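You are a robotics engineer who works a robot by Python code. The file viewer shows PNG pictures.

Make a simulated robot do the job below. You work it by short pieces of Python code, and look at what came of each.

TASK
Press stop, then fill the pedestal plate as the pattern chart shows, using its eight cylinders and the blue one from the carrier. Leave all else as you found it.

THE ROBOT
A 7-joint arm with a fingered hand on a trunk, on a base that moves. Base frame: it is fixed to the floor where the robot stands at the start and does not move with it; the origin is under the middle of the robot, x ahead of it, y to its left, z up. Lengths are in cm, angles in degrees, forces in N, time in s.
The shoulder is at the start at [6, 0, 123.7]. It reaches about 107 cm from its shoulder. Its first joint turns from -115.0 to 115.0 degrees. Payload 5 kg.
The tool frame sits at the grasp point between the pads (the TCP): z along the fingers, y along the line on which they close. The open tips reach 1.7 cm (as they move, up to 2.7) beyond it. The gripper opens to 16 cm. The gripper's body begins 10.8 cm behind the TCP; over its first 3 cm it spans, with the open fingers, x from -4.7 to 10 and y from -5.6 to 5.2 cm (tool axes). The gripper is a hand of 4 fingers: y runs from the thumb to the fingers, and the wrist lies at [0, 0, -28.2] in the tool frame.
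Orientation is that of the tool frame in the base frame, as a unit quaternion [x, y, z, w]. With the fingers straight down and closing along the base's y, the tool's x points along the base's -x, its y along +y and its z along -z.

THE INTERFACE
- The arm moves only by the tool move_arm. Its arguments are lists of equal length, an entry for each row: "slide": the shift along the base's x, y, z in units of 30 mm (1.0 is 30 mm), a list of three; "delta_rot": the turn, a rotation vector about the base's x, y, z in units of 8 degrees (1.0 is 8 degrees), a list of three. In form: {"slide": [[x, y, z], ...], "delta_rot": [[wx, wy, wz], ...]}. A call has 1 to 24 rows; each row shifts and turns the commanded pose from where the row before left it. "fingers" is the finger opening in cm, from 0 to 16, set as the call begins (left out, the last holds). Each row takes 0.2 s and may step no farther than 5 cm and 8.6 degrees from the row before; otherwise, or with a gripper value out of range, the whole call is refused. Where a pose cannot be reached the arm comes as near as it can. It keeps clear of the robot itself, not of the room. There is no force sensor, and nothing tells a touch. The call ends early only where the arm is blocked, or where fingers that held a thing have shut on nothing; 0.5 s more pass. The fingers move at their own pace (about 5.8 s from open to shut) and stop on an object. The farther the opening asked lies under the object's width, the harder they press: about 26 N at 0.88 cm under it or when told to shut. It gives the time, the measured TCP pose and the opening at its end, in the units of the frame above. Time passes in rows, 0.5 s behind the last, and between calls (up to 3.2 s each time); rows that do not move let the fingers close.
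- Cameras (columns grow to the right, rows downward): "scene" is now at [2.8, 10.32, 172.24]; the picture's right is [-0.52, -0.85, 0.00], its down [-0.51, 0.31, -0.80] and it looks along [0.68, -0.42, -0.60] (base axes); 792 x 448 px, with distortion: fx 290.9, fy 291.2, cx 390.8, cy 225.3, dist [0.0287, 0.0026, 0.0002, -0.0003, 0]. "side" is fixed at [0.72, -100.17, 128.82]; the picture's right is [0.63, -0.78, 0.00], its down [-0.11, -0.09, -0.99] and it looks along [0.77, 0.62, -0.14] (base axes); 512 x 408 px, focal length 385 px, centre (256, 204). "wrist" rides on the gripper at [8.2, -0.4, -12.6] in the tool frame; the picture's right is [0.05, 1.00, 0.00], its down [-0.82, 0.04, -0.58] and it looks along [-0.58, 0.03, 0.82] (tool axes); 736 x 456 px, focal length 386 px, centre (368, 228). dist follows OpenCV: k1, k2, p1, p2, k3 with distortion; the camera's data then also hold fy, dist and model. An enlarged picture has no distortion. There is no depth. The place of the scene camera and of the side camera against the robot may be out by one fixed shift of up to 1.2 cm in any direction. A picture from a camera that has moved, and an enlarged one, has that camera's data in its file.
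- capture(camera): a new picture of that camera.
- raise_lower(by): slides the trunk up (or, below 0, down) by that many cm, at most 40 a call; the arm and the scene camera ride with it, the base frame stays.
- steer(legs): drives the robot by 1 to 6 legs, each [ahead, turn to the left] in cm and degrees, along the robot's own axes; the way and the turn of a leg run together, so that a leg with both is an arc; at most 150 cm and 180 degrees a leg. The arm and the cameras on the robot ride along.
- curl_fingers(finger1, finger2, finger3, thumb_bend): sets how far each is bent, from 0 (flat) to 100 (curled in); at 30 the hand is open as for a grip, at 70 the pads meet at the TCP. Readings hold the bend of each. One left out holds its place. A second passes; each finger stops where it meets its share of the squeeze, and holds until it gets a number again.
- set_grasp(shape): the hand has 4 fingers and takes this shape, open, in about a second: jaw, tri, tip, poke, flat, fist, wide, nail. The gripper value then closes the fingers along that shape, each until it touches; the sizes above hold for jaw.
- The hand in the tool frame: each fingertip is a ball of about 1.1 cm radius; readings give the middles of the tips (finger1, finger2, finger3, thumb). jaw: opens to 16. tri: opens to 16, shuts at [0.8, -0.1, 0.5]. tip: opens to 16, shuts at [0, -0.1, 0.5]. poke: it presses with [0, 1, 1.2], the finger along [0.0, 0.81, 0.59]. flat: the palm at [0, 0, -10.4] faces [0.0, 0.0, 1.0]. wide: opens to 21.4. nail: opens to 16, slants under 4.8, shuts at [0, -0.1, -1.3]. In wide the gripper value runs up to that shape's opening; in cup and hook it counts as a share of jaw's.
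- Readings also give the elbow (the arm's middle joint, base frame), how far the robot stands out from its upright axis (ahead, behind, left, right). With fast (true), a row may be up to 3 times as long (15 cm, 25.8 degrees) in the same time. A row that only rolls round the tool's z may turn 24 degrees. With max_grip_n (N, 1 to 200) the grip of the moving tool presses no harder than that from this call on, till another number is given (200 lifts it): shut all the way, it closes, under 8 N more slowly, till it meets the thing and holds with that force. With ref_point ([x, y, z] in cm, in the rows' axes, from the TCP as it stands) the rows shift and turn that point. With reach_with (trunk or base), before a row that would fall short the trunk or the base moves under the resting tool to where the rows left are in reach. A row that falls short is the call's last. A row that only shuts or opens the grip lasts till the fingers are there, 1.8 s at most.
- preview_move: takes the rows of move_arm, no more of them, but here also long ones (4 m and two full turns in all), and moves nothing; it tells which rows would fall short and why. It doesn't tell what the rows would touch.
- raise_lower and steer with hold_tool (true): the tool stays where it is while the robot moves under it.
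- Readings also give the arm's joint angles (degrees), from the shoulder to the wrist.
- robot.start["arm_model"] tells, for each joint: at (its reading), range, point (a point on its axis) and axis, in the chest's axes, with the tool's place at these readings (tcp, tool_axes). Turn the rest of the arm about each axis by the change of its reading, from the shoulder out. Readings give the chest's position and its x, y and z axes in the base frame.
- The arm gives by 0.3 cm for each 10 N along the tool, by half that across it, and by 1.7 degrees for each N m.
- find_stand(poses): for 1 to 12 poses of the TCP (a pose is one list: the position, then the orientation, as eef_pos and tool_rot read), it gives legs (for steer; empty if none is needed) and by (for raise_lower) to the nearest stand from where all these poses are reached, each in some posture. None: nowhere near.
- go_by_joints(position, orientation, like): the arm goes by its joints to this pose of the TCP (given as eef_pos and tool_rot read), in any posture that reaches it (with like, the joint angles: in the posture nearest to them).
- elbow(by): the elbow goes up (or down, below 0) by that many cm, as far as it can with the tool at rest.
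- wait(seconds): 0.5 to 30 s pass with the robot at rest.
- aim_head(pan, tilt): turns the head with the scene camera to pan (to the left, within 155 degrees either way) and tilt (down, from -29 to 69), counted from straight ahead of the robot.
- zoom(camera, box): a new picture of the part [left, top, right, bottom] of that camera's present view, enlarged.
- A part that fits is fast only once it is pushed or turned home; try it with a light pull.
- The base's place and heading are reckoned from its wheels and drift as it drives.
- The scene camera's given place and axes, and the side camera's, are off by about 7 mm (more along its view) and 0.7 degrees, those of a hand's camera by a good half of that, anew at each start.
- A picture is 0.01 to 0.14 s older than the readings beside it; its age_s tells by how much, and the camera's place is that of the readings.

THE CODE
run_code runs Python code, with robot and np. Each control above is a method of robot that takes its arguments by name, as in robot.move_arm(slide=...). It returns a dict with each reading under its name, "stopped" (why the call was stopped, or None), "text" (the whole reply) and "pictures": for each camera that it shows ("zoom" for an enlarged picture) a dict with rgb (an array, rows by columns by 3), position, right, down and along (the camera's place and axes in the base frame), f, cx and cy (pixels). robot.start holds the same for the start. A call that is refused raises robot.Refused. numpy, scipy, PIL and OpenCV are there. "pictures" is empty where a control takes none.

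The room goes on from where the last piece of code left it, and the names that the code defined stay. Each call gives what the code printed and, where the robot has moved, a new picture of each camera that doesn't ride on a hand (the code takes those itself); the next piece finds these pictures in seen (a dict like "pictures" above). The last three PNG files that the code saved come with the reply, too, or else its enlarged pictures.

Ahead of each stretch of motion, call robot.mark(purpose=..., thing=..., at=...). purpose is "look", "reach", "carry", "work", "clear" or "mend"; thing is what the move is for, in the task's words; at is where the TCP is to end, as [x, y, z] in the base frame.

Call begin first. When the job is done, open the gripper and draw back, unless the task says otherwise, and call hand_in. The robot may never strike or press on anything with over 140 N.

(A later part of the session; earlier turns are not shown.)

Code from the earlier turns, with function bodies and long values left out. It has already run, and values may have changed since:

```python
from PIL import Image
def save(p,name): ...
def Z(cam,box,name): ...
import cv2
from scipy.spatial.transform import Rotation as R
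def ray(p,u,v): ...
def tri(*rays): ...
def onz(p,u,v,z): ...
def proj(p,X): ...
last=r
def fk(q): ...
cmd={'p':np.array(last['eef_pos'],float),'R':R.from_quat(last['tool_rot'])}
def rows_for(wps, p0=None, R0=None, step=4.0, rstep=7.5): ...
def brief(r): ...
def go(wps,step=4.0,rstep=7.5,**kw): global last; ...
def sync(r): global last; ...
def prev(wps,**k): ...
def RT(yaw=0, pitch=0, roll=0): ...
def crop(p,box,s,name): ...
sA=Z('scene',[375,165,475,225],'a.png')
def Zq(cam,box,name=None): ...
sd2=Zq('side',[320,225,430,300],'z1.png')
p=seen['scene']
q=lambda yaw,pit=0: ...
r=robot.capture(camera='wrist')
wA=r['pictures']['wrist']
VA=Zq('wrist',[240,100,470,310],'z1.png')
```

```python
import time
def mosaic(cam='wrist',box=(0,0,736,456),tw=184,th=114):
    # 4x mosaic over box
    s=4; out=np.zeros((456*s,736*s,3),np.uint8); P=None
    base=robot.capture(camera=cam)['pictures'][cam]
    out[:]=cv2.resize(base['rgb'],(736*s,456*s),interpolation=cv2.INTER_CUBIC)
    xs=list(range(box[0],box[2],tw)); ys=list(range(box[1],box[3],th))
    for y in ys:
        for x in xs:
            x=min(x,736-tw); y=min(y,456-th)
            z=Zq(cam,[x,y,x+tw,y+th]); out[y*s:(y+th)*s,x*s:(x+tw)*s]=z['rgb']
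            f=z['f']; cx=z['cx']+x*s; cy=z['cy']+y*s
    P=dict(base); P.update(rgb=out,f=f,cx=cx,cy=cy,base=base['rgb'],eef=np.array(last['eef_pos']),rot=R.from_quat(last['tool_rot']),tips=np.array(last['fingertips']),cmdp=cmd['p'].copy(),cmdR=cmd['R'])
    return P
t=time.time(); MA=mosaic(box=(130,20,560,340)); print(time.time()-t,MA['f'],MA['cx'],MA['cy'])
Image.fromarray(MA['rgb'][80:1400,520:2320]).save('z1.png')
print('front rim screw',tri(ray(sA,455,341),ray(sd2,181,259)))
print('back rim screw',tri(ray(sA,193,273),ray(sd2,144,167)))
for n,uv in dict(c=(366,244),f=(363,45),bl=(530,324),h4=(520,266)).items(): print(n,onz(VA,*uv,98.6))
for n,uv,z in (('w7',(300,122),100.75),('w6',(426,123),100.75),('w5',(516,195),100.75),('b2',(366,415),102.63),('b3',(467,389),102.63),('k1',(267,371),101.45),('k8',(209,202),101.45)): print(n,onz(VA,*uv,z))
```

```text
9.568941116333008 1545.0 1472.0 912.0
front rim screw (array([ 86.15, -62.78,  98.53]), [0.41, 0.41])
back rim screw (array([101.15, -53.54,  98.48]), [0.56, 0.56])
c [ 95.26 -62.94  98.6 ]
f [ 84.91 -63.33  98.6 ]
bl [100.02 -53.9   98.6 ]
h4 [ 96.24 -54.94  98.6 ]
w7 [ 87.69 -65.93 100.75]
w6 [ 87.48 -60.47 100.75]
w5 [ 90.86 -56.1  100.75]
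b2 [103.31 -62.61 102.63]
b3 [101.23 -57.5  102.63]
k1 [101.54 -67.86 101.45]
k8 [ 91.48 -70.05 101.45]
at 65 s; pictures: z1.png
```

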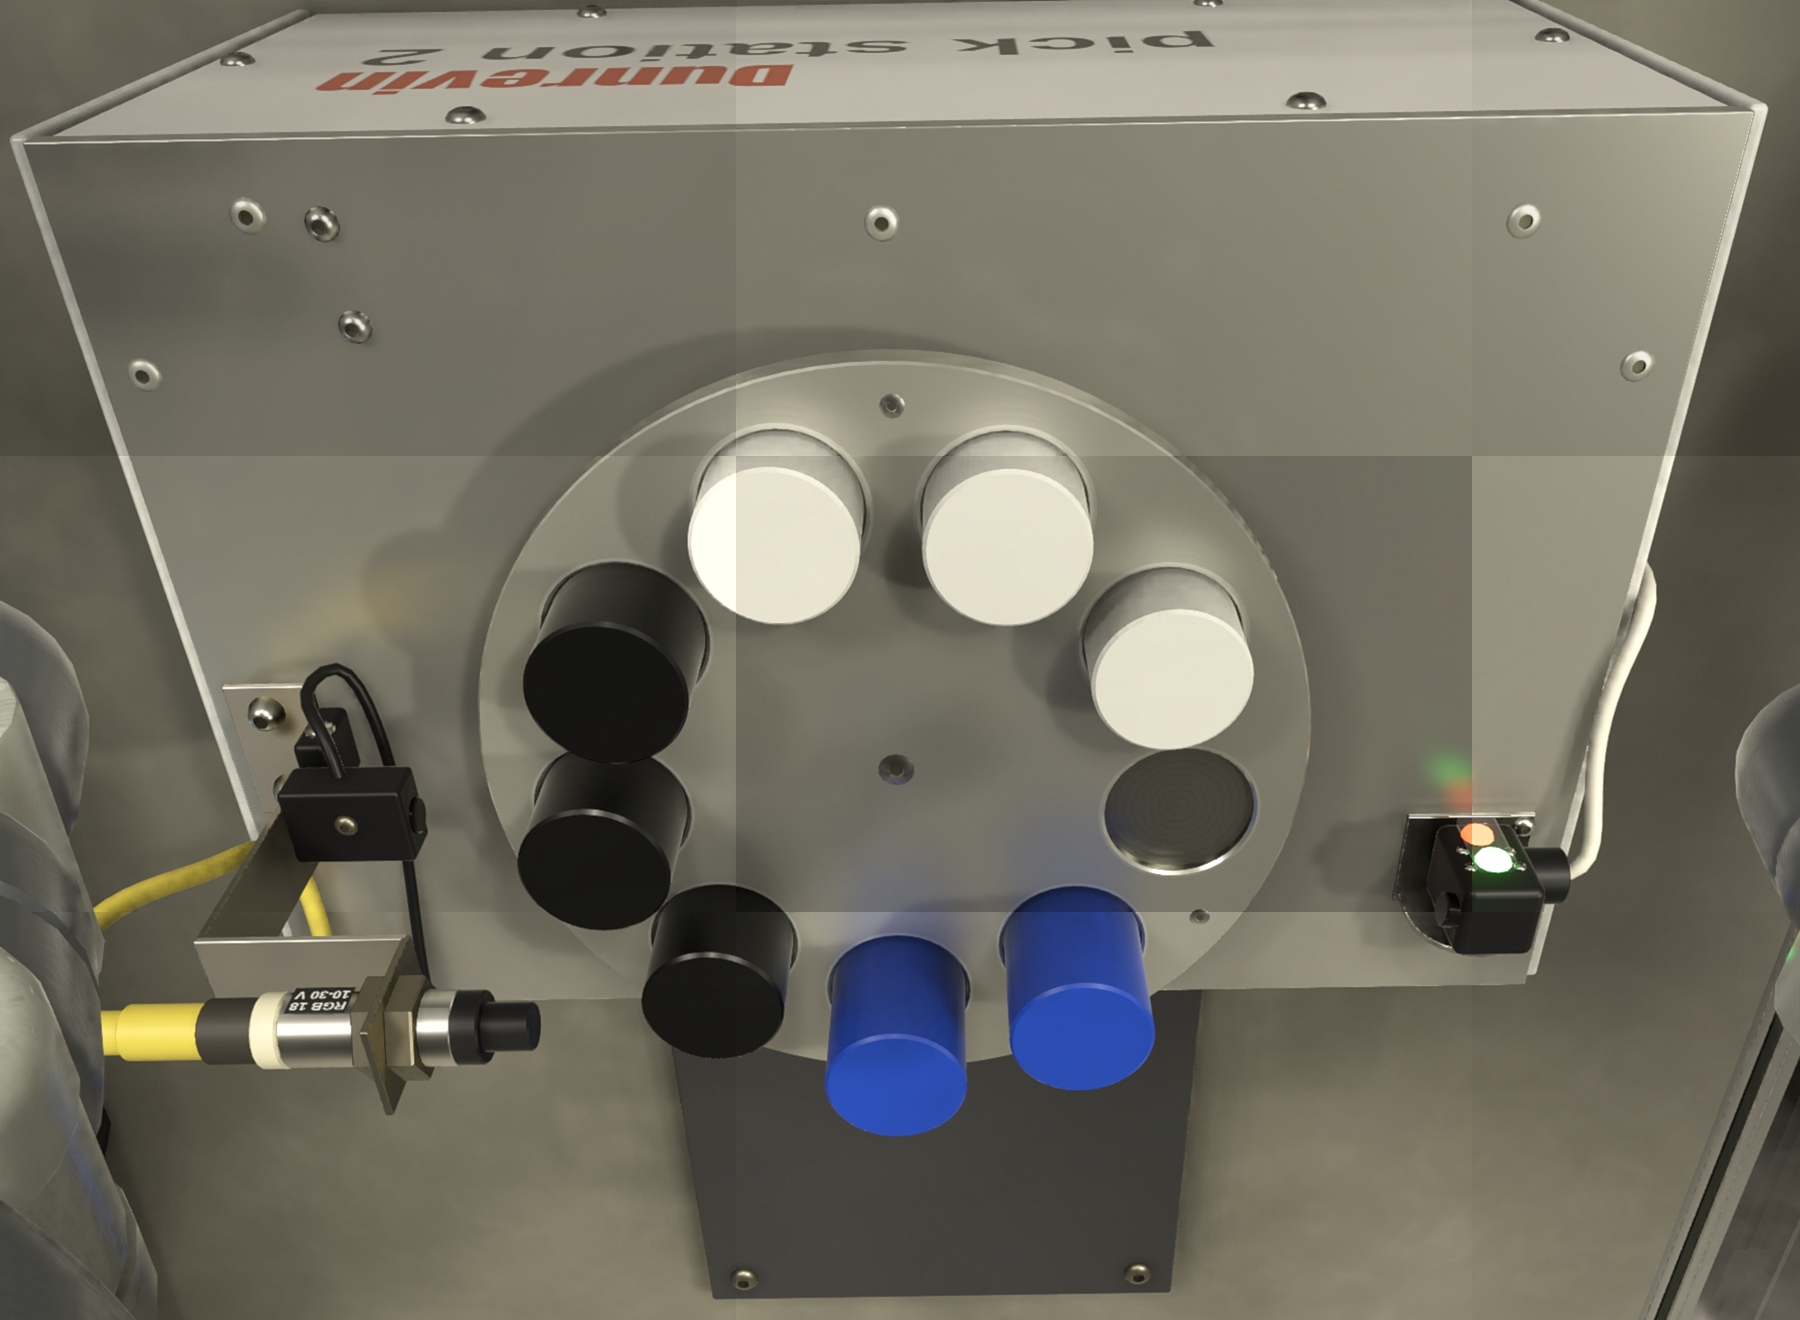

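```python
from scipy.spatial.transform import Slerp
def run_poses(poses,preview=False,**kw):
    global last
    p=cmd['p'].copy();Rc=cmd['R'];S=[];D=[]
    for p1,R1 in poses:
        S.append(((p1-p)/3).tolist());D.append((np.degrees((R1*Rc.inv()).as_rotvec())/8).tolist());p=np.array(p1,float);Rc=R1
    if preview:
        print(len(S),'max step',np.linalg.norm(S,axis=1).max()*3,np.linalg.norm(D,axis=1).max()*8, robot.preview_move(slide=S,delta_rot=D)['text']); return
    r=robot.move_arm(slide=S,delta_rot=D,**kw); last=r
    if r['stopped'] or 'short' in r['text']:
        print(r['text']); sync(r)
    else: cmd['p']=p;cmd['R']=Rc
    brief(r); print('tips',r['fingertips'],'cmd',cmd['p']); return r
def ease(t): return 0.5*t+0.5*(3*t*t-2*t**3)
def bez(ctrl,R1,n,r0=0.0,r1=1.0):
    # Bezier from the commanded pose through control points; the turn runs between shares r0..r1 of the time
    from math import comb
    C=np.array([cmd['p']]+[np.array(c,float) for c in ctrl]);m=len(C)-1
    u=np.linspace(0,1,400);B=sum(comb(m,i)*(u**i*(1-u)**(m-i))[:,None]*C[i] for i in range(m+1))
    s=np.r_[0,np.cumsum(np.linalg.norm(np.diff(B,axis=0),axis=1))]+1e-9*np.arange(400);s/=s[-1]
    R1=cmd['R'] if R1 is None else R1
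    rv=(R1*cmd['R'].inv()).as_rotvec();out=[]
    for k in range(1,n+1):
        t=k/n;e=ease(t);f=ease(np.clip((t-r0)/(r1-r0),0,1))
        out.append((np.array([np.interp(e,s,B[:,j]) for j in range(3)]),R.from_rotvec(rv*f)*cmd['R']))
    return out
robot.mark(purpose='reach',thing='white cylinder on the pedestal plate',at=[87.5,-60.45,101.5])
ps=bez([[87.5,-60.45,116],[87.5,-60.45,107]],RT(62),14)
run_poses(ps,preview=True)
r=run_poses(ps,fingers=6.5)
MB=mosaic()
Image.fromarray(MB['rgb']).resize((1472,912),Image.LANCZOS).save('z1.png')
sdB=Zq('side',[300,190,440,300],'z2.png')
```

```text
14 max step 1.5302874891691467 5.543696748874578 every row is in reach
fingertips at the last pose, as now bent (base frame): [[74.8, -57.2, 108.5], [79.3, -56.2, 106.4], [77.6, -51.9, 108.5], [95.5, -64.7, 106.6]]
{'stopped': None, 'time_s': 68.2, 'eef_pos': [87.32, -60.32, 107.05], 'tool_rot': [-0.516, 0.856, 0.0, -0.004], 'gripper_width': 6.43, 'joint angles': [-16.2, 20.2, -16.2, 113.0, -7.8, 56.2, -171.6], 'elbow': [55.51, -58.36, 158.82]}
tips [[2.99, 12.42, -1.51], [-0.01, 4.19, 0.62], [-3.0, 12.53, -1.46], [-0.01, -4.47, 0.43]] cmd [ 87.5  -60.45 107.  ]
at 68 s; pictures: scene, side, z1.png, z2.png
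```

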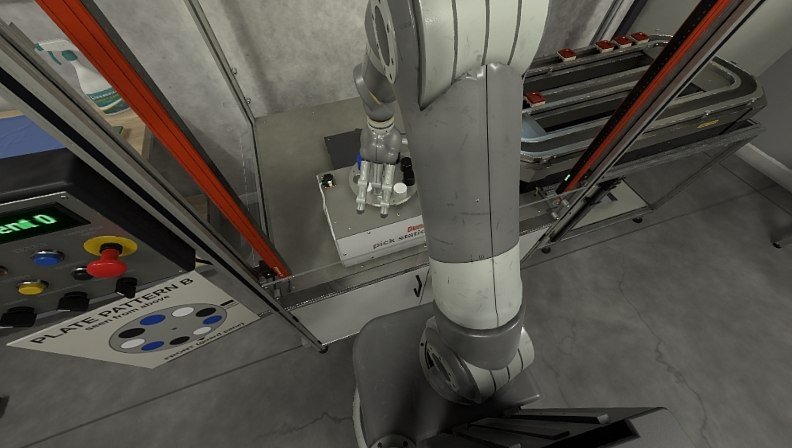

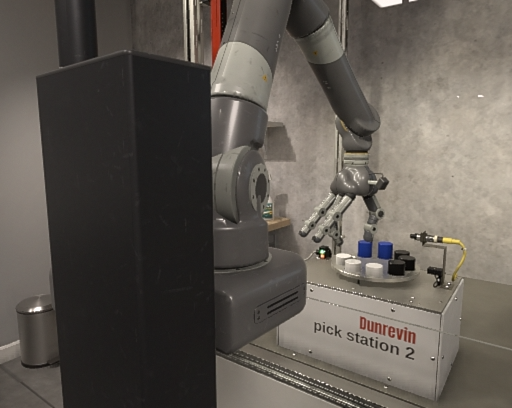

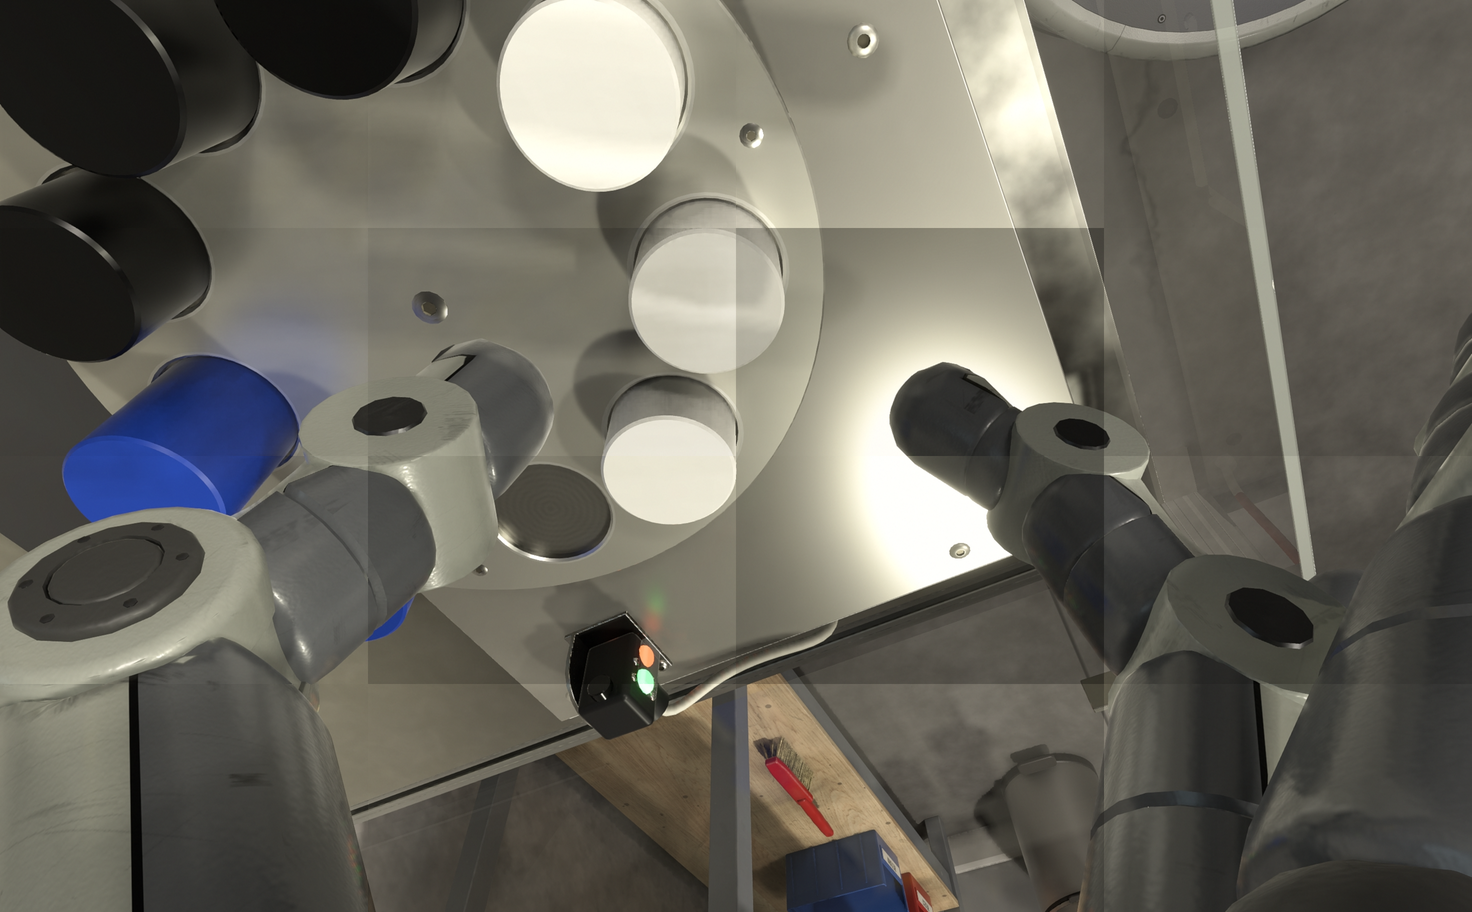

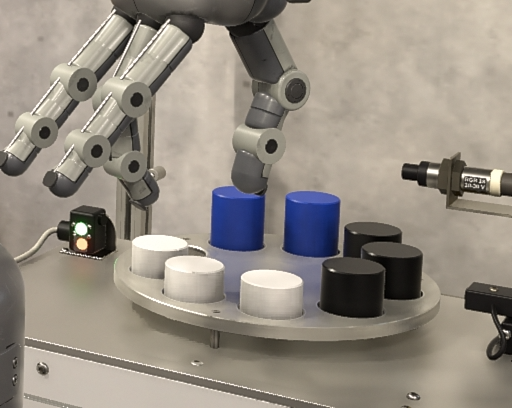

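```python
from scipy.optimize import least_squares
from PIL import ImageDraw
CAL=np.zeros(6)
def fix(p,c=None,extra=None):
    c=CAL if c is None else c
    M=np.array([p['right'],p['down'],p['along']]).T
    U,_,Vt=np.linalg.svd(M);M=U@Vt
    pos=np.array(p['position'])+M@c[:3]; M=M@R.from_rotvec(np.radians(c[3:])).as_matrix()
    if extra is not None:
        pos=pos+extra[:3]; M=R.from_rotvec(np.radians(extra[3:])).as_matrix()@M
    q=dict(p);q.update(position=pos,right=M[:,0],down=M[:,1],along=M[:,2]);return q
def patches(items,name,h=40,s=4):
    ims=[]
    for p,uv in items:
        u,v=uv;x0,y0=int(u)-h,int(v)-h
        im=Image.fromarray(p['rgb']).crop((x0,y0,x0+2*h,y0+2*h)).resize((2*h*s,2*h*s),Image.BICUBIC)
        d=ImageDraw.Draw(im);a,b=(u-x0)*s,(v-y0)*s
        d.line((a-6,b,a+6,b),fill='red');d.line((a,b-6,a,b+6),fill='red');ims.append(np.array(im))
    n=6
    while len(ims)%n and len(ims)>n: ims.append(ims[0]*0)
    Image.fromarray(np.vstack([np.hstack(ims[i:i+n]) for i in range(0,len(ims),n)])).save(name)
obs={'c':[(MA,(1416,849)),(MB,(860,614))],'f':[(MA,(1412,485)),(MB,(1504,270))],'pf':[(MA,(1401,304)),(MB,(1727,82))],'pl':[(MA,(2158,446)),(MB,(1920,1101))],'or':[(MA,(1997,914)),(MB,(1292,1310))],'gr':[(MA,(2013,939)),(MB,(1290,1362))]}
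patches([v[0] for v in obs.values()]+[v[1] for v in obs.values()],'z1.png')
for k,v in obs.items(): print(k,tri(*[ray(p,*uv) for p,uv in v]))
def circ(c,r,n=72,a0=0,a1=360):
    a=np.radians(np.linspace(a0,a1,n,endpoint=False));return np.array(c)+r*np.c_[np.cos(a),np.sin(a),0*a]
def sph(p,c,r,n=60):
    d=c-p['position'];L=np.linalg.norm(d);d=d/L;e1=np.cross(d,[0,0,1.]);e1/=np.linalg.norm(e1);e2=np.cross(d,e1)
    a=np.linspace(0,2*np.pi,n,endpoint=False);return c-d*r*r/L+r*np.sqrt(1-r*r/L/L)*(np.outer(np.cos(a),e1)+np.outer(np.sin(a),e2))
def overlay(p,sets,name,box=None,s=1,gamma=1):
    rgb=p['rgb'] if gamma==1 else (255*(p['rgb']/255.)**gamma).astype('uint8')
    im=Image.fromarray(rgb);box=box or (0,0,im.width,im.height);box=[int(b) for b in box]
    im=im.crop(box);im=im.resize((int(im.width*s),int(im.height*s)),Image.LANCZOS);d=ImageDraw.Draw(im)
    for X,col in sets:
        X=np.atleast_2d(X);uv=proj(p,X) if X.shape[1]==3 else X
        for u,v in uv:
            a,b=(u-box[0])*s,(v-box[1])*s;d.rectangle((a-1,b-1,a,b),fill=col)
    im.save(name)
tb=MB['eef']+MB['rot'].apply(MB['tips'])
overlay(MB,[(sph(MB,tb[1],1.1),'red'),(sph(MB,tb[3],1.1),'red')],'z2.png',box=(500,500,2400,1300))
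print(proj(MB,tb))
```

```text
c (array([ 96.18, -62.92,  97.47]), [0.18, 0.18])
f (array([ 85.34, -63.29,  97.65]), [0.05, 0.05])
pf (array([ 81.69, -63.72,  95.3 ]), [0.04, 0.04])
pl (array([ 84.32, -44.37,  95.5 ]), [0.15, 0.15])
or (array([ 98.3 , -45.47,  96.68]), [0.25, 0.25])
gr (array([ 98.23, -45.41,  98.05]), [0.26, 0.26])
[[3035.14  734.29]
 [1880.96  858.57]
 [2671.61 1246.46]
 [1012.1   833.27]]
at 68 s; pictures: z1.png, z2.png
```

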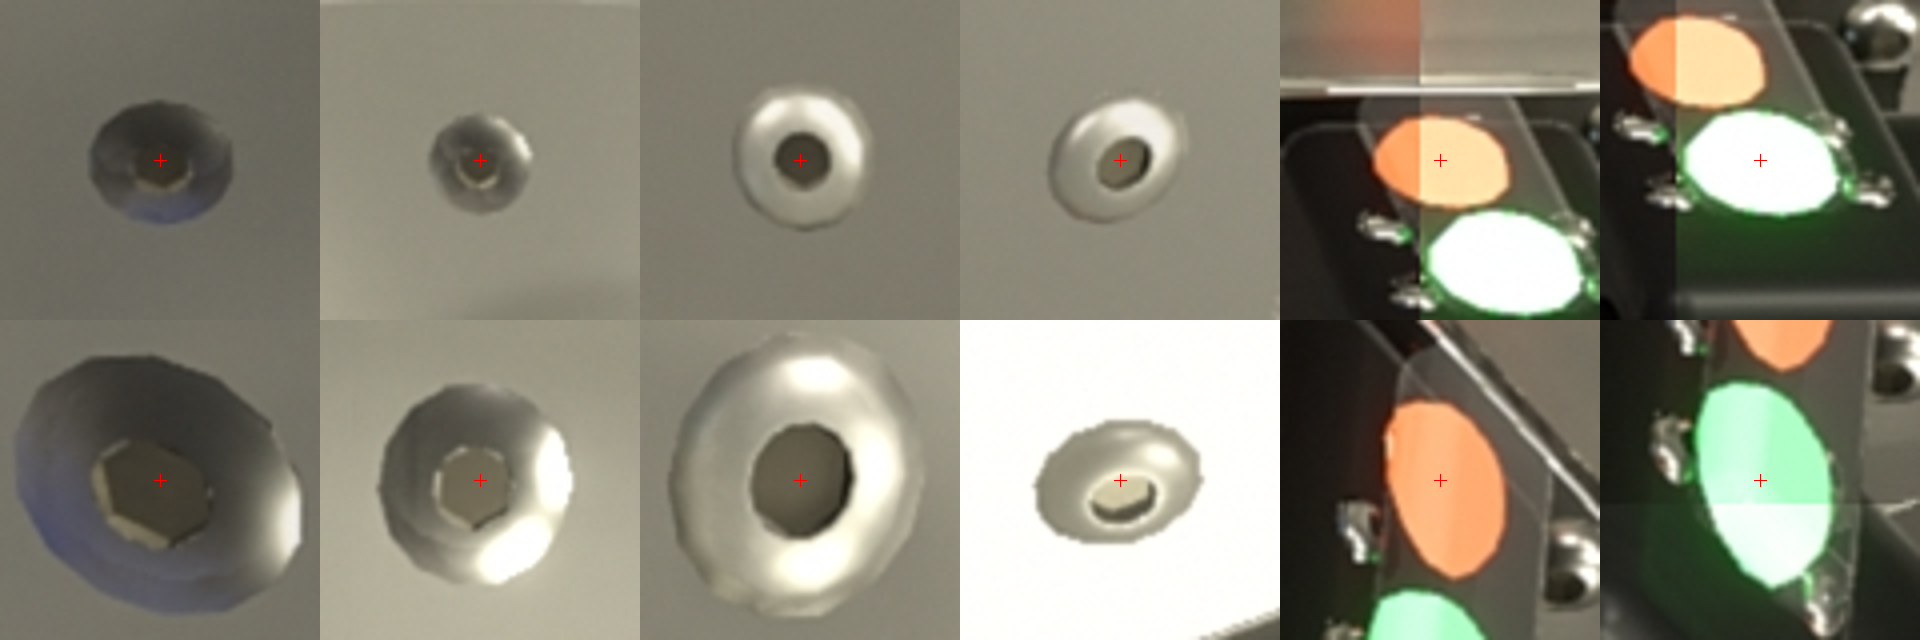

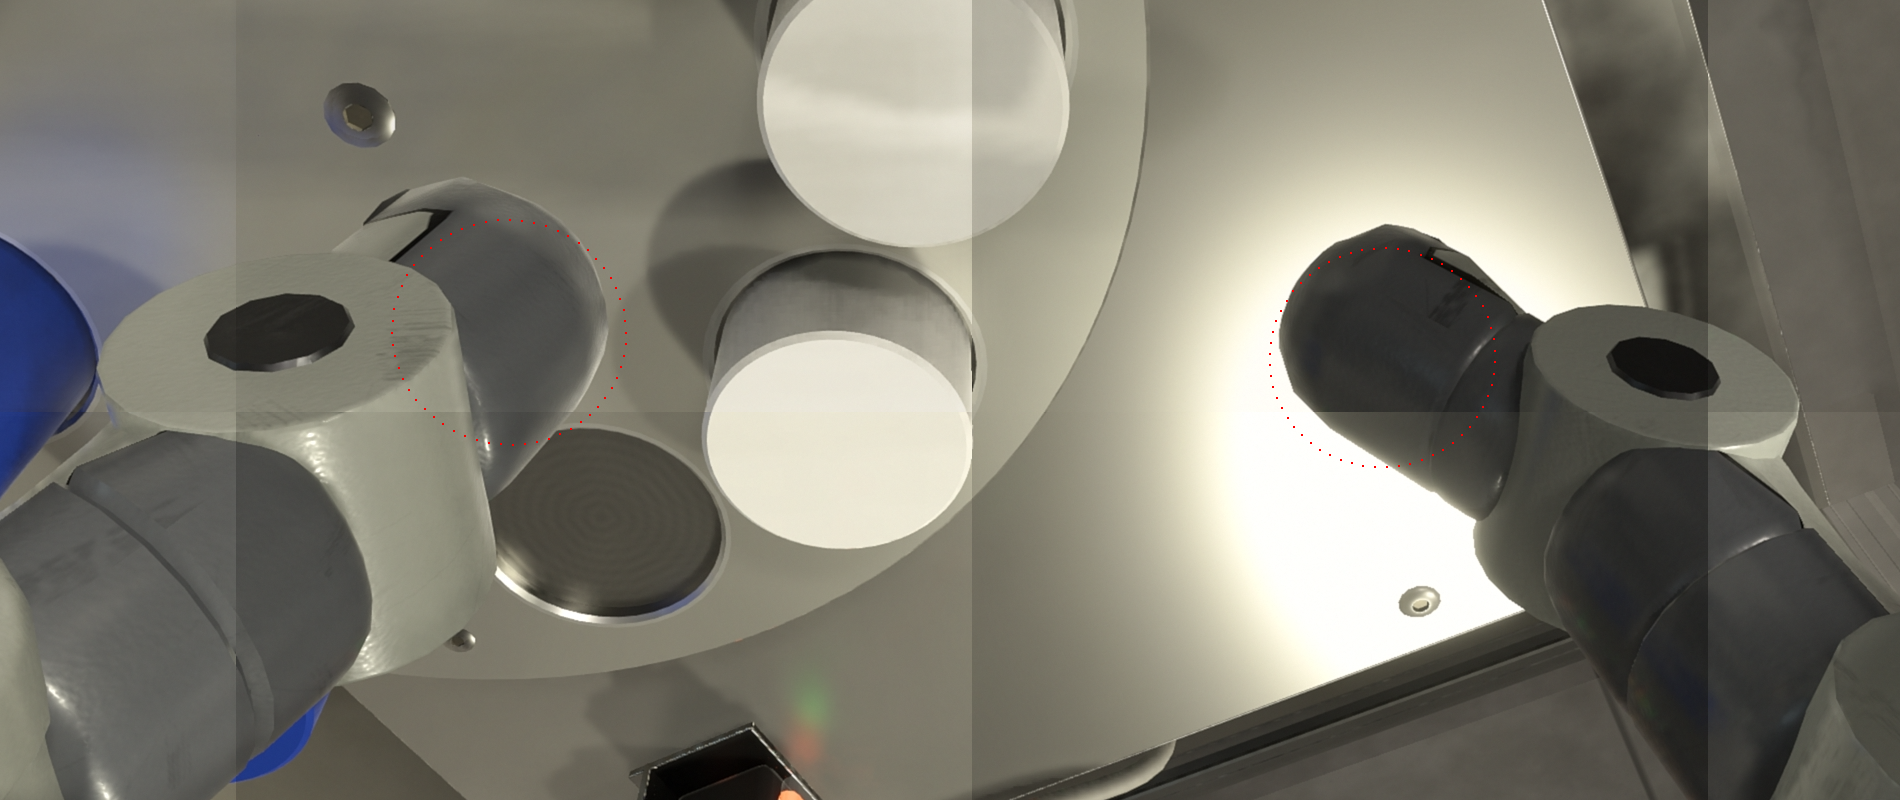

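```python
obs={'c':[('A',(1416.3,850.5)),('B',(858.2,616.5))],'f':[('A',(1411.8,486.3)),('B',(1502.3,271.7))],'pf':[('A',(1401.6,304.2)),('B',(1727.2,82.3))],'pl':[('A',(2158.8,446.8)),('B',(1920.6,1105.2))],'or':[('A',(1997.4,914.4)),('B',(1293.2,1312))],'gr':[('A',(2013.5,939.6)),('B',(1291.2,1362.5))]}
VW={'A':MA,'B':MB}
tipobs=[('B',1,(1888,834)),('B',3,(990,797))]
edges=[]  # (view,name,points) on horizontal circles
CIRC={}   # name -> (initial centre, radius key, z key)
def bundle(verbose=True,sp=0.05,sr=0.1):
    global CAL,PT,EX,CC,GL
    vs=list(VW);names=list(obs);cn=list(CIRC);gk=list(GL)
    def unpack(x):
        c=x[:6];i=6
        ex={v:x[i+6*k:i+6*k+6] for k,v in enumerate(vs)};i+=6*len(vs)
        pt={n:x[i+3*k:i+3*k+3] for k,n in enumerate(names)};i+=3*len(names)
        cc={n:x[i+2*k:i+2*k+2] for k,n in enumerate(cn)};i+=2*len(cn)
        g=dict(zip(gk,x[i:]));return c,ex,pt,cc,g
    def res(x):
        c,ex,pt,cc,g=unpack(x);F={v:fix(VW[v],c,ex[v]) for v in vs};o=[c[:3]/0.3,c[3:]/0.4]
        for v in vs:o+=[ex[v][:3]/sp,ex[v][3:]/sr]
        for n in names:
            for v,uv in obs[n]: o.append((proj(F[v],pt[n])-uv)/(3 if n in('or','gr') else 1))
        o.append([(pt['c'][2]-pt['f'][2])/0.03,(pt['pf'][2]-pt['pl'][2])/0.02,(pt['c'][2]-g['zp']-0.05)/0.05])
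        for v,k,uv in tipobs:
            M=VW[v];o.append((proj(fix(M,c),M['eef']+M['rot'].apply(M['tips'][k]))-uv)/8)
        for v,n,E in edges:
            _,rk,zk=CIRC[n];q=F[v]
            d=q['along']+np.outer((E[:,0]-q['cx'])/q['f'],q['right'])+np.outer((E[:,1]-q['cy'])/q['f'],q['down'])
            t=(g[zk]-q['position'][2])/d[:,2];X=q['position']+d*t[:,None]
            o.append((np.linalg.norm(X[:,:2]-cc[n],axis=1)-g[rk])/t*q['f']/np.sqrt(len(E)/6))
        o.append([(g[k]-GL0[k])/2 for k in gk])
        for n in cn:o.append((cc[n]-np.array(CIRC[n][0]))/3)
        return np.concatenate([np.ravel(a) for a in o])
    x0=np.concatenate([CAL]+[np.zeros(6) for v in vs]+[tri(*[ray(fix(VW[v]),*uv) for v,uv in obs[n]])[0] for n in names]+[np.array(CIRC[n][0],float) for n in cn]+[[GL[k] for k in gk]])
    s=least_squares(res,x0,loss='soft_l1',f_scale=2)
    CAL,EX,PT,CC,GL=unpack(s.x);sd_=unpack(np.sqrt(np.diag(np.linalg.inv(s.jac.T@s.jac))))
    if verbose:
        print('cost',s.cost,'CAL',CAL,'+-',sd_[0])
        for v in vs:print(v,EX[v])
        for n in names:print(n,PT[n],sd_[2][n])
        for n in cn:print(n,CC[n],sd_[3][n])
        print({k:(round(GL[k],3),round(sd_[4][k],3)) for k in gk})
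GL0={'zp':98.2,'zw':100.3,'rc':2.0,'rh':2.13};GL=dict(GL0)
bundle()
from scipy.ndimage import map_coordinates,gaussian_filter
def find_edges(q,c,r,sign,a0=0,a1=360,w=0.3,n=72,chan=None,thr=2):
    # edges along radial lines of a horizontal circle; sign>0: brighter outward
    g=q['rgb'].astype(float).mean(axis=2) if chan is None else chan
    a=np.radians(np.linspace(a0,a1,n,endpoint=False));rs=np.linspace(r-w,r+w,int(w*200)+1);out=[]
    for t in a:
        X=np.array(c)+np.outer(rs,[np.cos(t),np.sin(t),0]);uv=proj(q,X)
        if uv.min()<2 or uv[:,0].max()>g.shape[1]-2 or uv[:,1].max()>g.shape[0]-2: continue
        if (uv[0,0]//736!=uv[-1,0]//736) or (uv[0,1]//456!=uv[-1,1]//456): continue
        pr=gaussian_filter(map_coordinates(g,[uv[:,1]-.5,uv[:,0]-.5],order=1),1.5);dg=sign*np.gradient(pr) if sign else np.abs(np.gradient(pr))
        k=np.argmax(dg)
        if dg[k]>thr and 0<k<len(rs)-1: out.append(uv[k])
    return np.array(out)
def back(q,E,z):
    d=q['along']+np.outer((E[:,0]-q['cx'])/q['f'],q['right'])+np.outer((E[:,1]-q['cy'])/q['f'],q['down'])
    return q['position']+d*((z-q['position'][2])/d[:,2])[:,None]
def fitc(q,E,c,r):
    X=back(q,E,c[2])[:,:2]
    s=least_squares(lambda x:np.linalg.norm(X-x[:2],axis=1)-x[2],[c[0],c[1],r],loss='cauchy',f_scale=0.03)
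    return s.x,np.abs(s.fun)<0.05
FA=fix(MA,CAL,EX['A']);FB=fix(MB,CAL,EX['B'])
zp=PT['c'][2]-0.05;zw=zp+2.1
for n,uv in (('w7',(1294,626)),('w6',(1528,628)),('w5',(1692,759))):
    print(n,onz(FA,*uv,zw))
for n,uv in (('w7',(1182,188)),('w6',(1414,602)),('w5',(1338,940))):
    print(n,onz(FB,*uv,zw))
```

```text
cost 3.007425942915191 CAL [-0.03  0.21  0.37 -0.24  0.37  0.03] +- [0.1  0.08 0.15 0.18 0.27 0.33]
A [ 0.    0.    0.    0.03 -0.02 -0.07]
B [-0.   -0.   -0.   -0.01  0.01  0.07]
c [ 95.62 -62.68  98.84] [0.13 0.11 0.22]
f [ 85.4  -63.06  98.84] [0.09 0.09 0.22]
pf [ 81.91 -63.44  96.43] [0.09 0.09 0.2 ]
pl [ 84.43 -44.62  96.43] [0.12 0.15 0.2 ]
or [ 98.04 -45.58  97.44] [0.22 0.25 0.32]
gr [ 98.03 -45.47  98.68] [0.22 0.24 0.3 ]
{'zp': (np.float64(98.789), np.float64(0.228)), 'zw': (np.float64(100.3), np.float64(2.0)), 'rc': (np.float64(2.0), np.float64(2.0)), 'rh': (np.float64(2.13), np.float64(2.0))}
w7 [ 88.14 -65.69 100.89]
w6 [ 87.94 -60.22 100.89]
w5 [ 91.27 -55.91 100.89]
w7 [ 88.09 -65.77 100.89]
w6 [ 87.92 -60.33 100.89]
w5 [ 91.29 -55.99 100.89]
at 68 s; pictures: none, as the robot has not moved
```

```python
edges=[];CIRC={'w7':((88.1,-65.73),'rc','zw'),'w6':((87.93,-60.28),'rc','zw'),'w5':((91.28,-55.95),'rc','zw'),'h4':((96.68,-54.85),'rh','zp')}
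GL.update(zp=98.8,zw=100.9);GL0.update(zp=98.6,zw=100.7)
sets={'A':[],'B':[]}
for v,F in (('A',FA),('B',FB)):
    for n in ('w7','w6','w5'):
        c=[*CIRC[n][0],100.9];E=find_edges(F,c,2.0,-1,w=0.2,thr=1);x,ok=fitc(F,E,c,2.0);print(v,n,x,ok.sum(),len(E))
        edges.append((v,n,E[ok]));sets[v].append((E[ok],'red'))
    c=[*CIRC['h4'][0],98.8];E=find_edges(F,c,2.1,1,w=0.25,thr=1);x,ok=fitc(F,E,c,2.1);print(v,'h4',x,ok.sum(),len(E));sets[v]+= [(E[ok],'red'),(E[~ok],'cyan'),(circ([x[0],x[1],98.8],x[2]),'yellow')]
overlay(FA,sets['A'],'z1.png',box=(1150,450,1850,1050),s=2)
overlay(FB,sets['B'],'z2.png',box=(900,0,1700,1200),s=1.3)
```

```text
A w7 [ 88.18 -65.69   2.  ] 67 72
A w6 [ 87.97 -60.21   2.  ] 63 68
A w5 [ 91.33 -55.88   2.  ] 65 72
A h4 [ 96.65 -54.75   2.08] 62 70
B w7 [ 88.14 -65.69   2.01] 45 59
B w6 [ 87.97 -60.23   2.  ] 46 60
B w5 [ 91.31 -55.89   1.99] 52 60
B h4 [ 96.66 -54.79   2.08] 52 62
at 68 s; pictures: z1.png, z2.png
```

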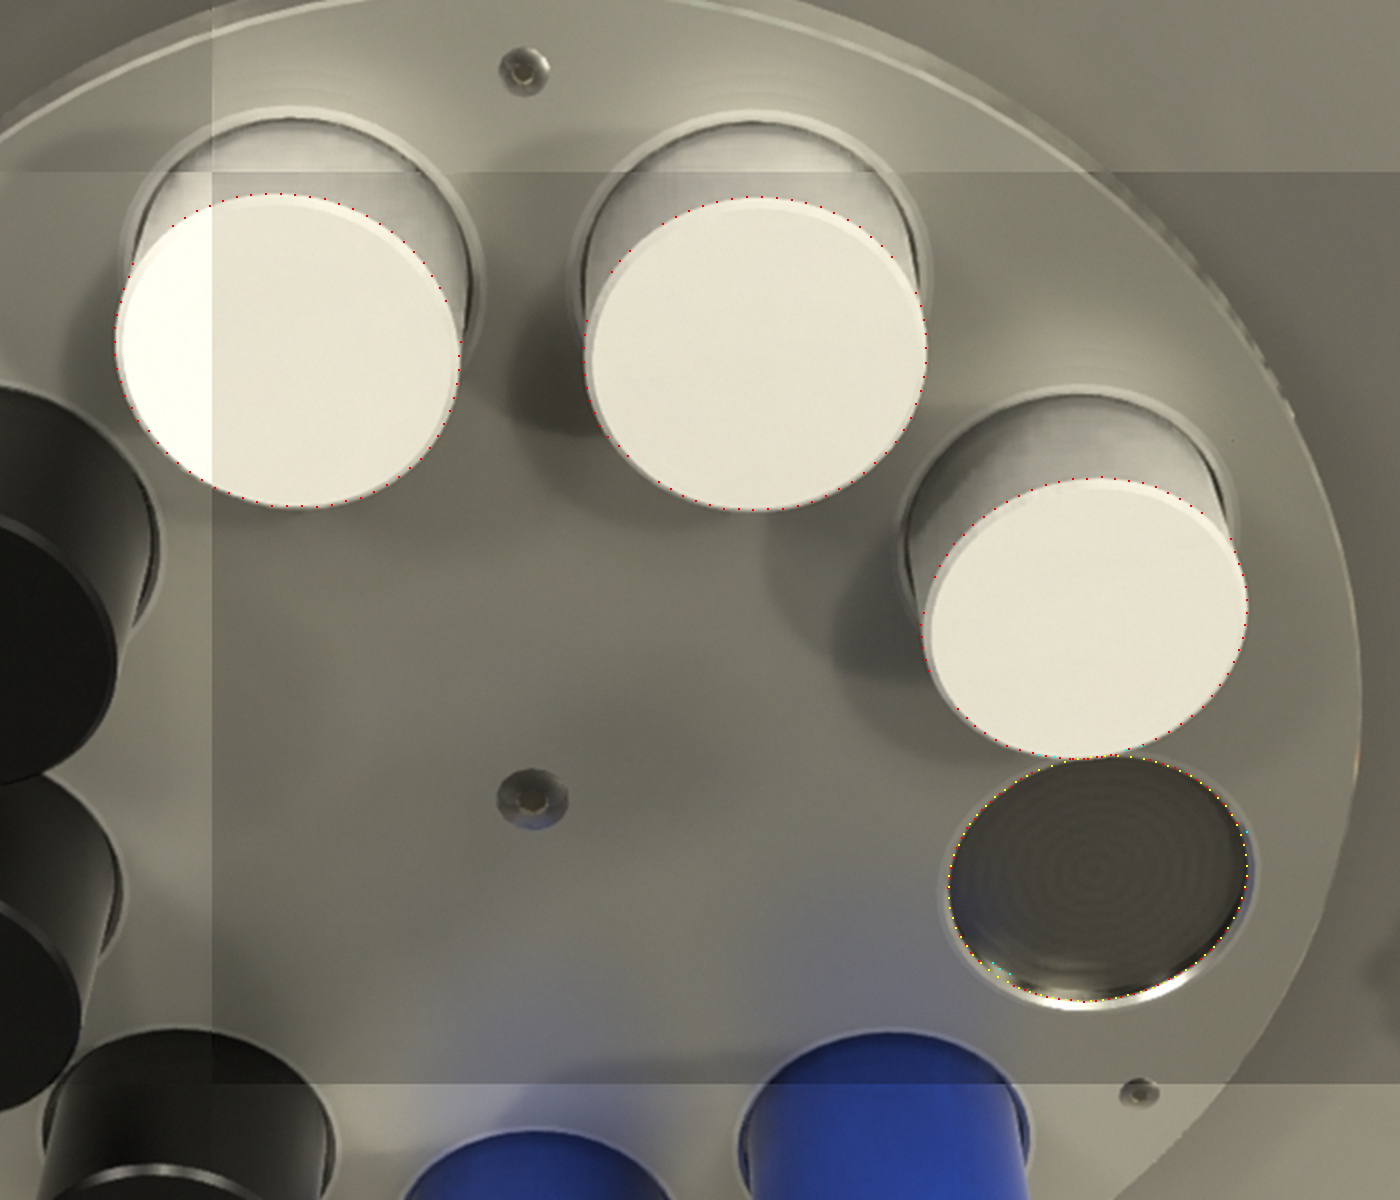

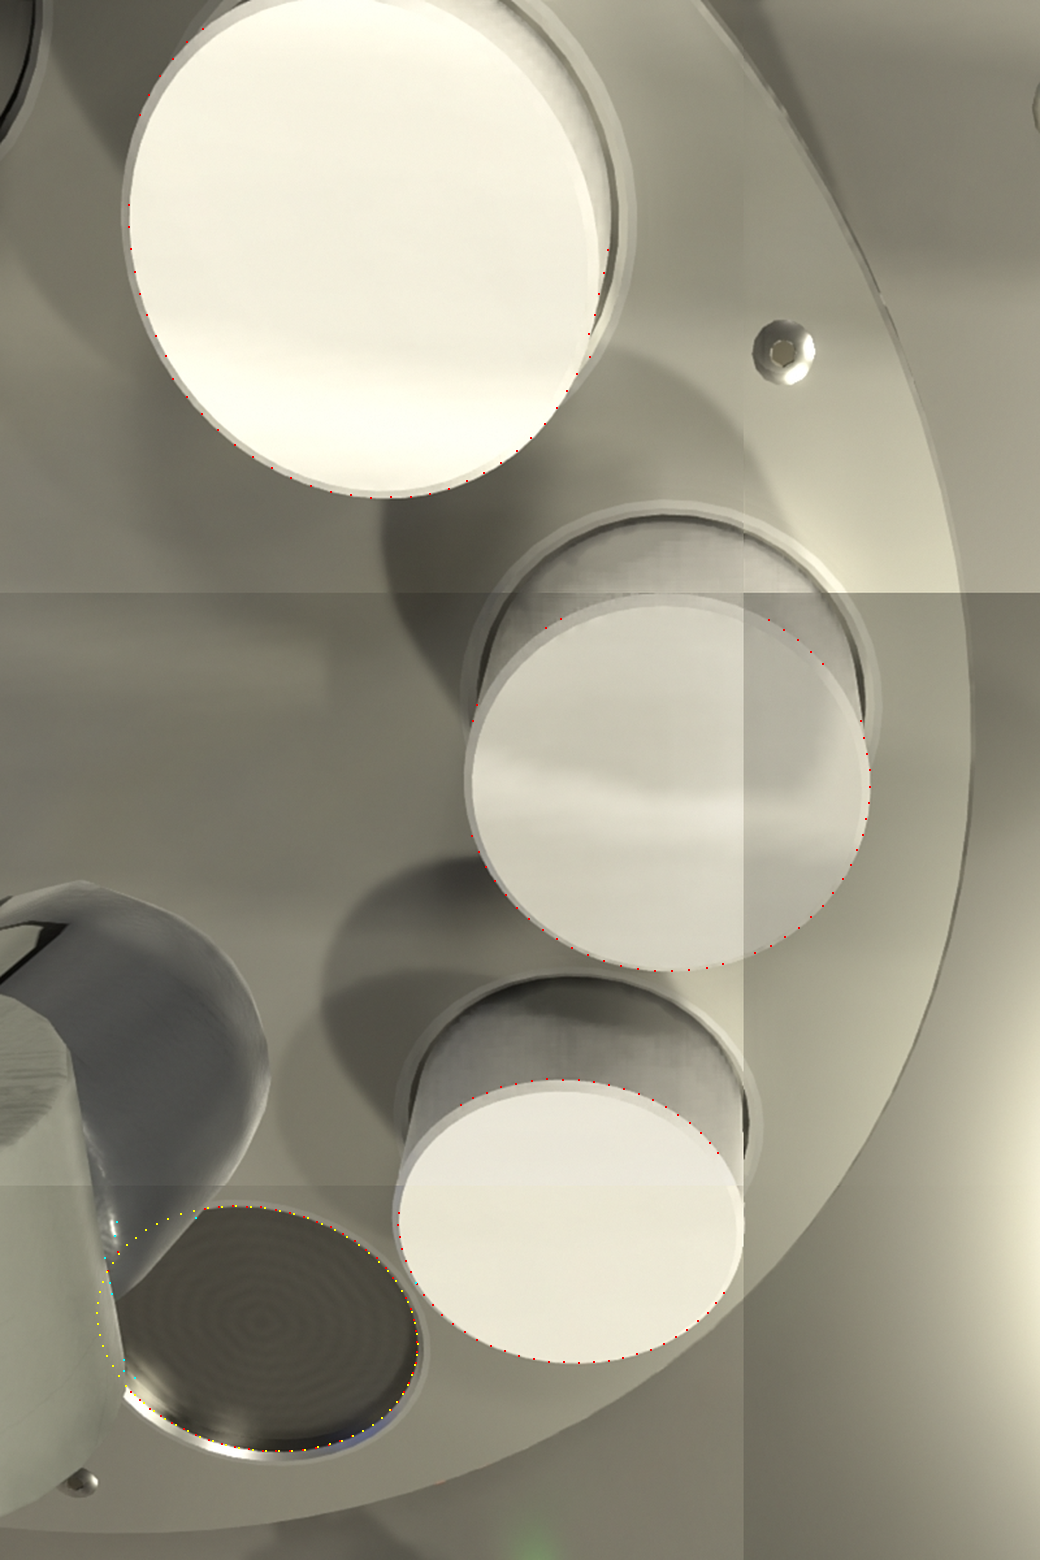

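```python
CIRC.pop('h4');bundle()
def zat(p,uv,xy):
    o,d=ray(p,*uv);t=((np.array(xy)-o[:2])@d[:2])/(d[:2]@d[:2]);return (o+d*t)
print('side: thumb low',zat(sdB,(250,193),tb[3][:2]),tb[3],'finger low',zat(sdB,(146,207),tb[1][:2]),tb[1],'screw',zat(sdB,(215,313),PT['f'][:2]))
def tcp_for(xy,z,Rt,off=(0,-0.12,0)):
    return np.array([xy[0],xy[1],z])-Rt.apply(off)
bias=lambda: cmd['p']-np.array(last['eef_pos'])
Rt=RT(58);tgt=tcp_for(CC['w6'],100.85,Rt);print(tgt,bias())
robot.mark(purpose='reach',thing='white cylinder on the pedestal plate',at=tgt.tolist())
g=tgt+0.7*bias()
r=run_poses(bez([g+[0,0,3],g],Rt,6),fingers=5.6)
MC=mosaic(box=(184,0,552,342))
F=fix(MC);tb=MC['eef']+MC['rot'].apply(MC['tips'])
overlay(F,[(sph(F,tb[1],1.1),'red'),(sph(F,tb[3],1.1),'red'),(circ([*CC['w6'],GL['zw']],2),'red'),(np.array(list(PT.values())),'cyan')],'z1.png',box=(300,0,2500,1400),s=0.7)
Zq('side',[320,220,430,300],'z2.png');
```

```text
cost 25.262779307477487 CAL [-0.04  0.22  0.36 -0.2   0.38  0.04] +- [0.09 0.07 0.15 0.14 0.25 0.31]
A [-0.    0.   -0.    0.03 -0.04 -0.08]
B [ 0.   -0.    0.   -0.03  0.01  0.08]
c [ 95.65 -62.68  98.79] [0.12 0.11 0.19]
f [ 85.41 -63.06  98.79] [0.09 0.08 0.19]
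pf [ 81.91 -63.45  96.39] [0.09 0.09 0.19]
pl [ 84.44 -44.6   96.39] [0.12 0.13 0.19]
or [ 98.06 -45.57  97.41] [0.21 0.24 0.3 ]
gr [ 98.05 -45.46  98.65] [0.21 0.23 0.28]
w7 [ 88.17 -65.7 ] [0.1  0.09]
w6 [ 87.99 -60.22] [0.08 0.08]
w5 [ 91.34 -55.89] [0.09 0.1 ]
{'zp': (np.float64(98.741), np.float64(0.197)), 'zw': (np.float64(100.859), np.float64(0.168)), 'rc': (np.float64(2.003), np.float64(0.011)), 'rh': (np.float64(2.13), np.float64(2.0))}
side: thumb low [ 91.46 -62.84 105.92] [ 91.27 -62.4  106.6 ] finger low [ 83.88 -58.89 105.8 ] [ 83.62 -58.36 106.45] screw [ 85.49 -63.26  99.04]
[ 87.88 -60.16 100.85] [ 0.18 -0.13 -0.05]
{'stopped': None, 'time_s': 69.8, 'eef_pos': [88.0, -60.12, 100.84], 'tool_rot': [-0.487, 0.873, 0.0, -0.003], 'gripper_width': 5.6, 'joint angles': [-9.4, 26.4, -8.2, 113.9, -6.9, 46.9, -163.2], 'elbow': [59.67, -59.19, 156.61]}
tips [[2.94, 12.47, -1.55], [0.04, 3.84, 0.57], [-3.0, 12.53, -1.46], [-0.04, -3.94, 0.46]] cmd [ 88.01 -60.25 100.81]
at 70 s; pictures: scene, side, z1.png, z2.png
```

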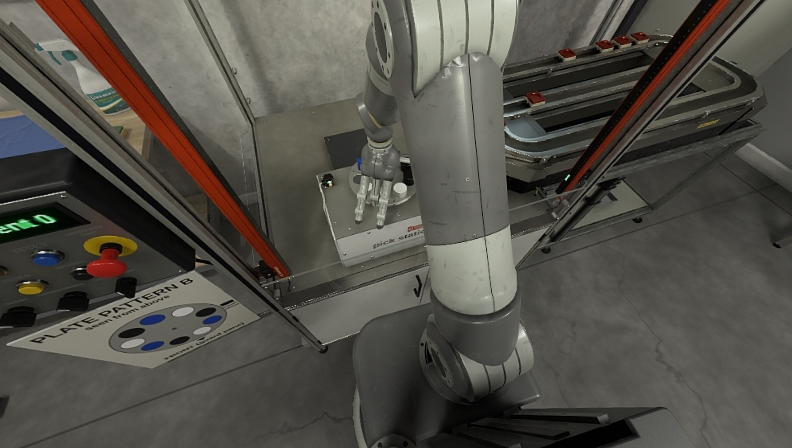

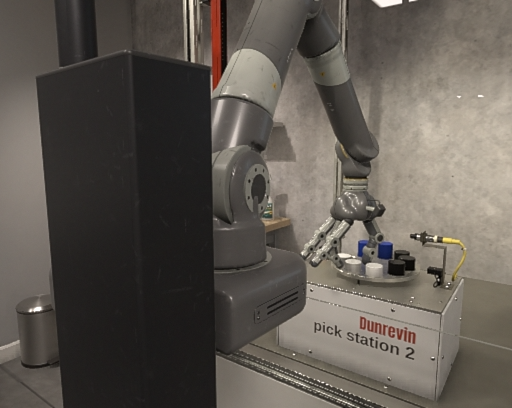

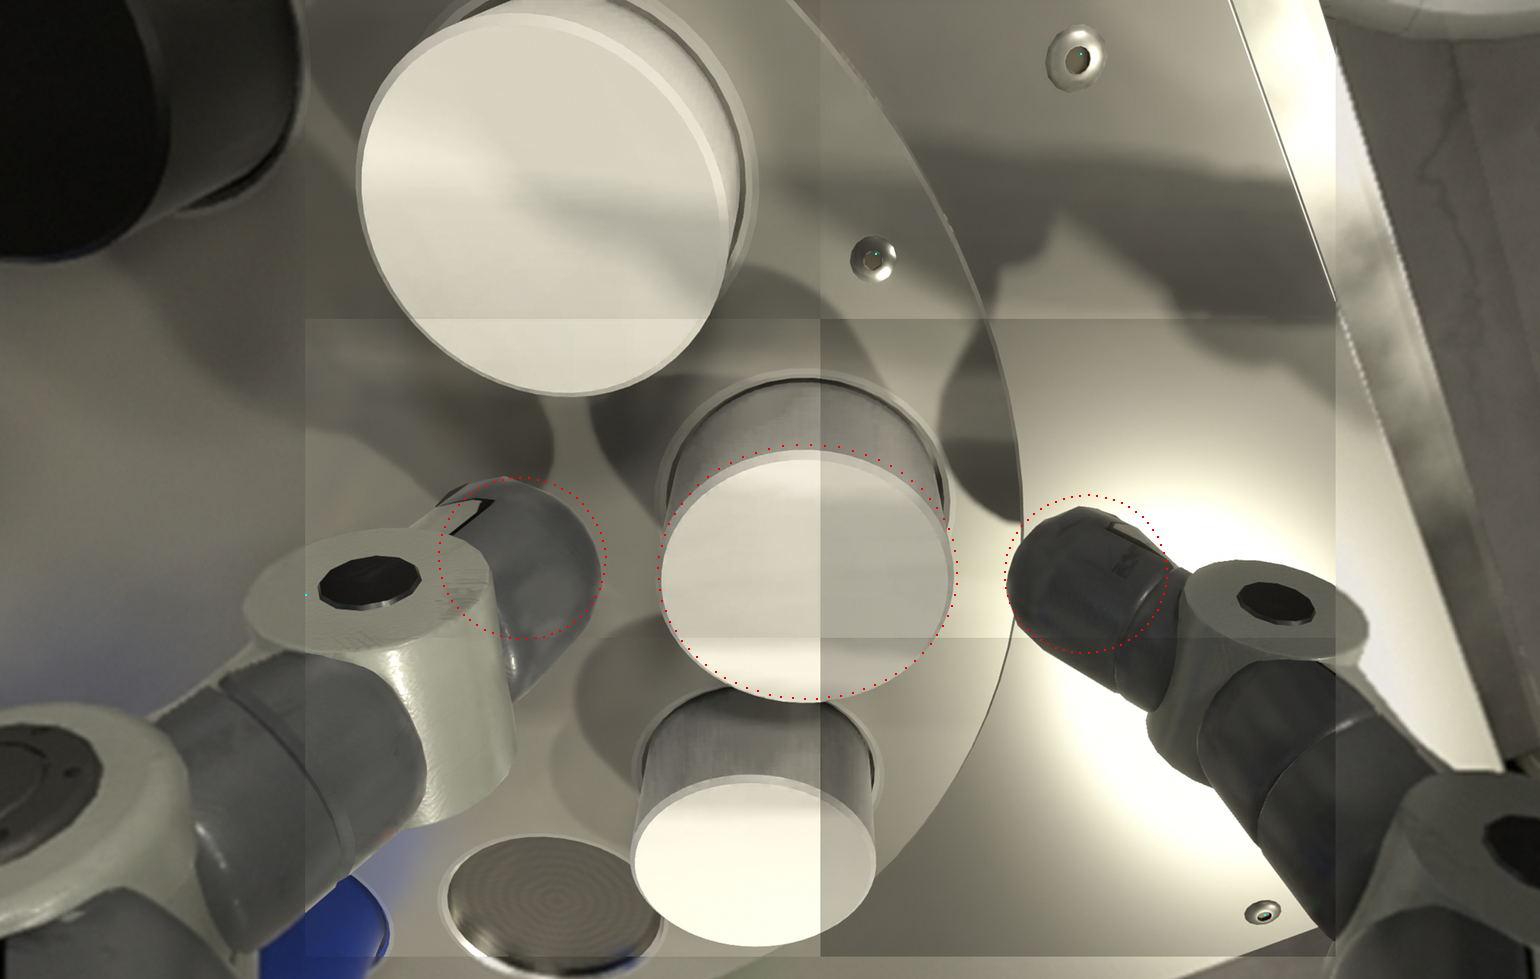

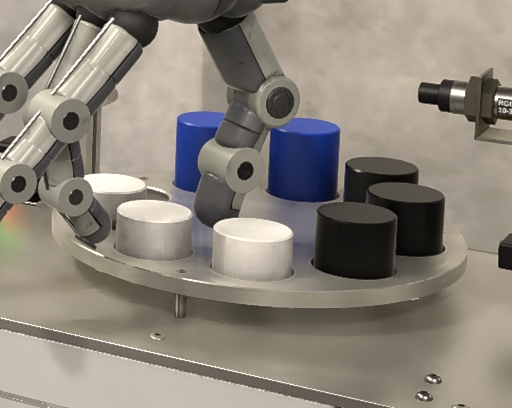

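```python
VW['C']=MC
obs['f'].append(('C',(1547,372)));obs['pf'].append(('C',(1840,85.7)));obs['pl'].append(('C',(2106.4,1307)))
patches([(MC,obs[k][-1][1]) for k in('f','pf','pl')],'z1.png')
F=fix(MC)
for n in ('w7','w6','w5'):
    c=[*CC[n],GL['zw']];E=find_edges(F,c,2.02,-1,w=0.15,thr=1);x,ok=fitc(F,E,c,2.0);print(n,x,ok.sum(),len(E));edges.append(('C',n,E[ok]))
bundle()
def in_tool(M,X,ex=None):
    ex=np.zeros(6) if ex is None else ex
    cam=fix(M)['position'];X=R.from_rotvec(np.radians(ex[3:])).inv().apply(np.array(X)-cam-ex[:3])+cam
    return M['rot'].inv().apply(X-M['eef'])
print(in_tool(MC,[*CC['w6'],GL['zw']],EX['C']))
```

```text
w7 [ 88.25 -65.65   1.99] 55 61
w6 [ 88.06 -60.18   2.  ] 47 65
w5 [ 91.42 -55.85   2.  ] 62 70
cost 54.14251873515931 CAL [ 0.01  0.24  0.33 -0.12  0.29 -0.07] +- [0.08 0.06 0.14 0.1  0.23 0.3 ]
A [ 0.01  0.01  0.01  0.04 -0.08 -0.06]
B [ 0.03  0.02 -0.   -0.05  0.04  0.11]
C [-0.05 -0.04 -0.01 -0.02  0.   -0.02]
c [ 95.67 -62.68  98.8 ] [0.1  0.1  0.16]
f [ 85.41 -63.07  98.8 ] [0.08 0.07 0.16]
pf [ 81.9  -63.46  96.34] [0.08 0.08 0.16]
pl [ 84.4  -44.61  96.33] [0.11 0.1  0.16]
or [ 98.05 -45.56  97.38] [0.2  0.22 0.28]
gr [ 98.03 -45.45  98.63] [0.2  0.22 0.26]
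w7 [ 88.19 -65.7 ] [0.09 0.08]
w6 [ 87.99 -60.22] [0.08 0.08]
w5 [ 91.34 -55.88] [0.08 0.09]
{'zp': (np.float64(98.751), np.float64(0.171)), 'zw': (np.float64(100.857), np.float64(0.147)), 'rc': (np.float64(2.003), np.float64(0.008)), 'rh': (np.float64(2.13), np.float64(2.0))}
[ 0.03 -0.06 -0.03]
at 70 s; pictures: z1.png
```

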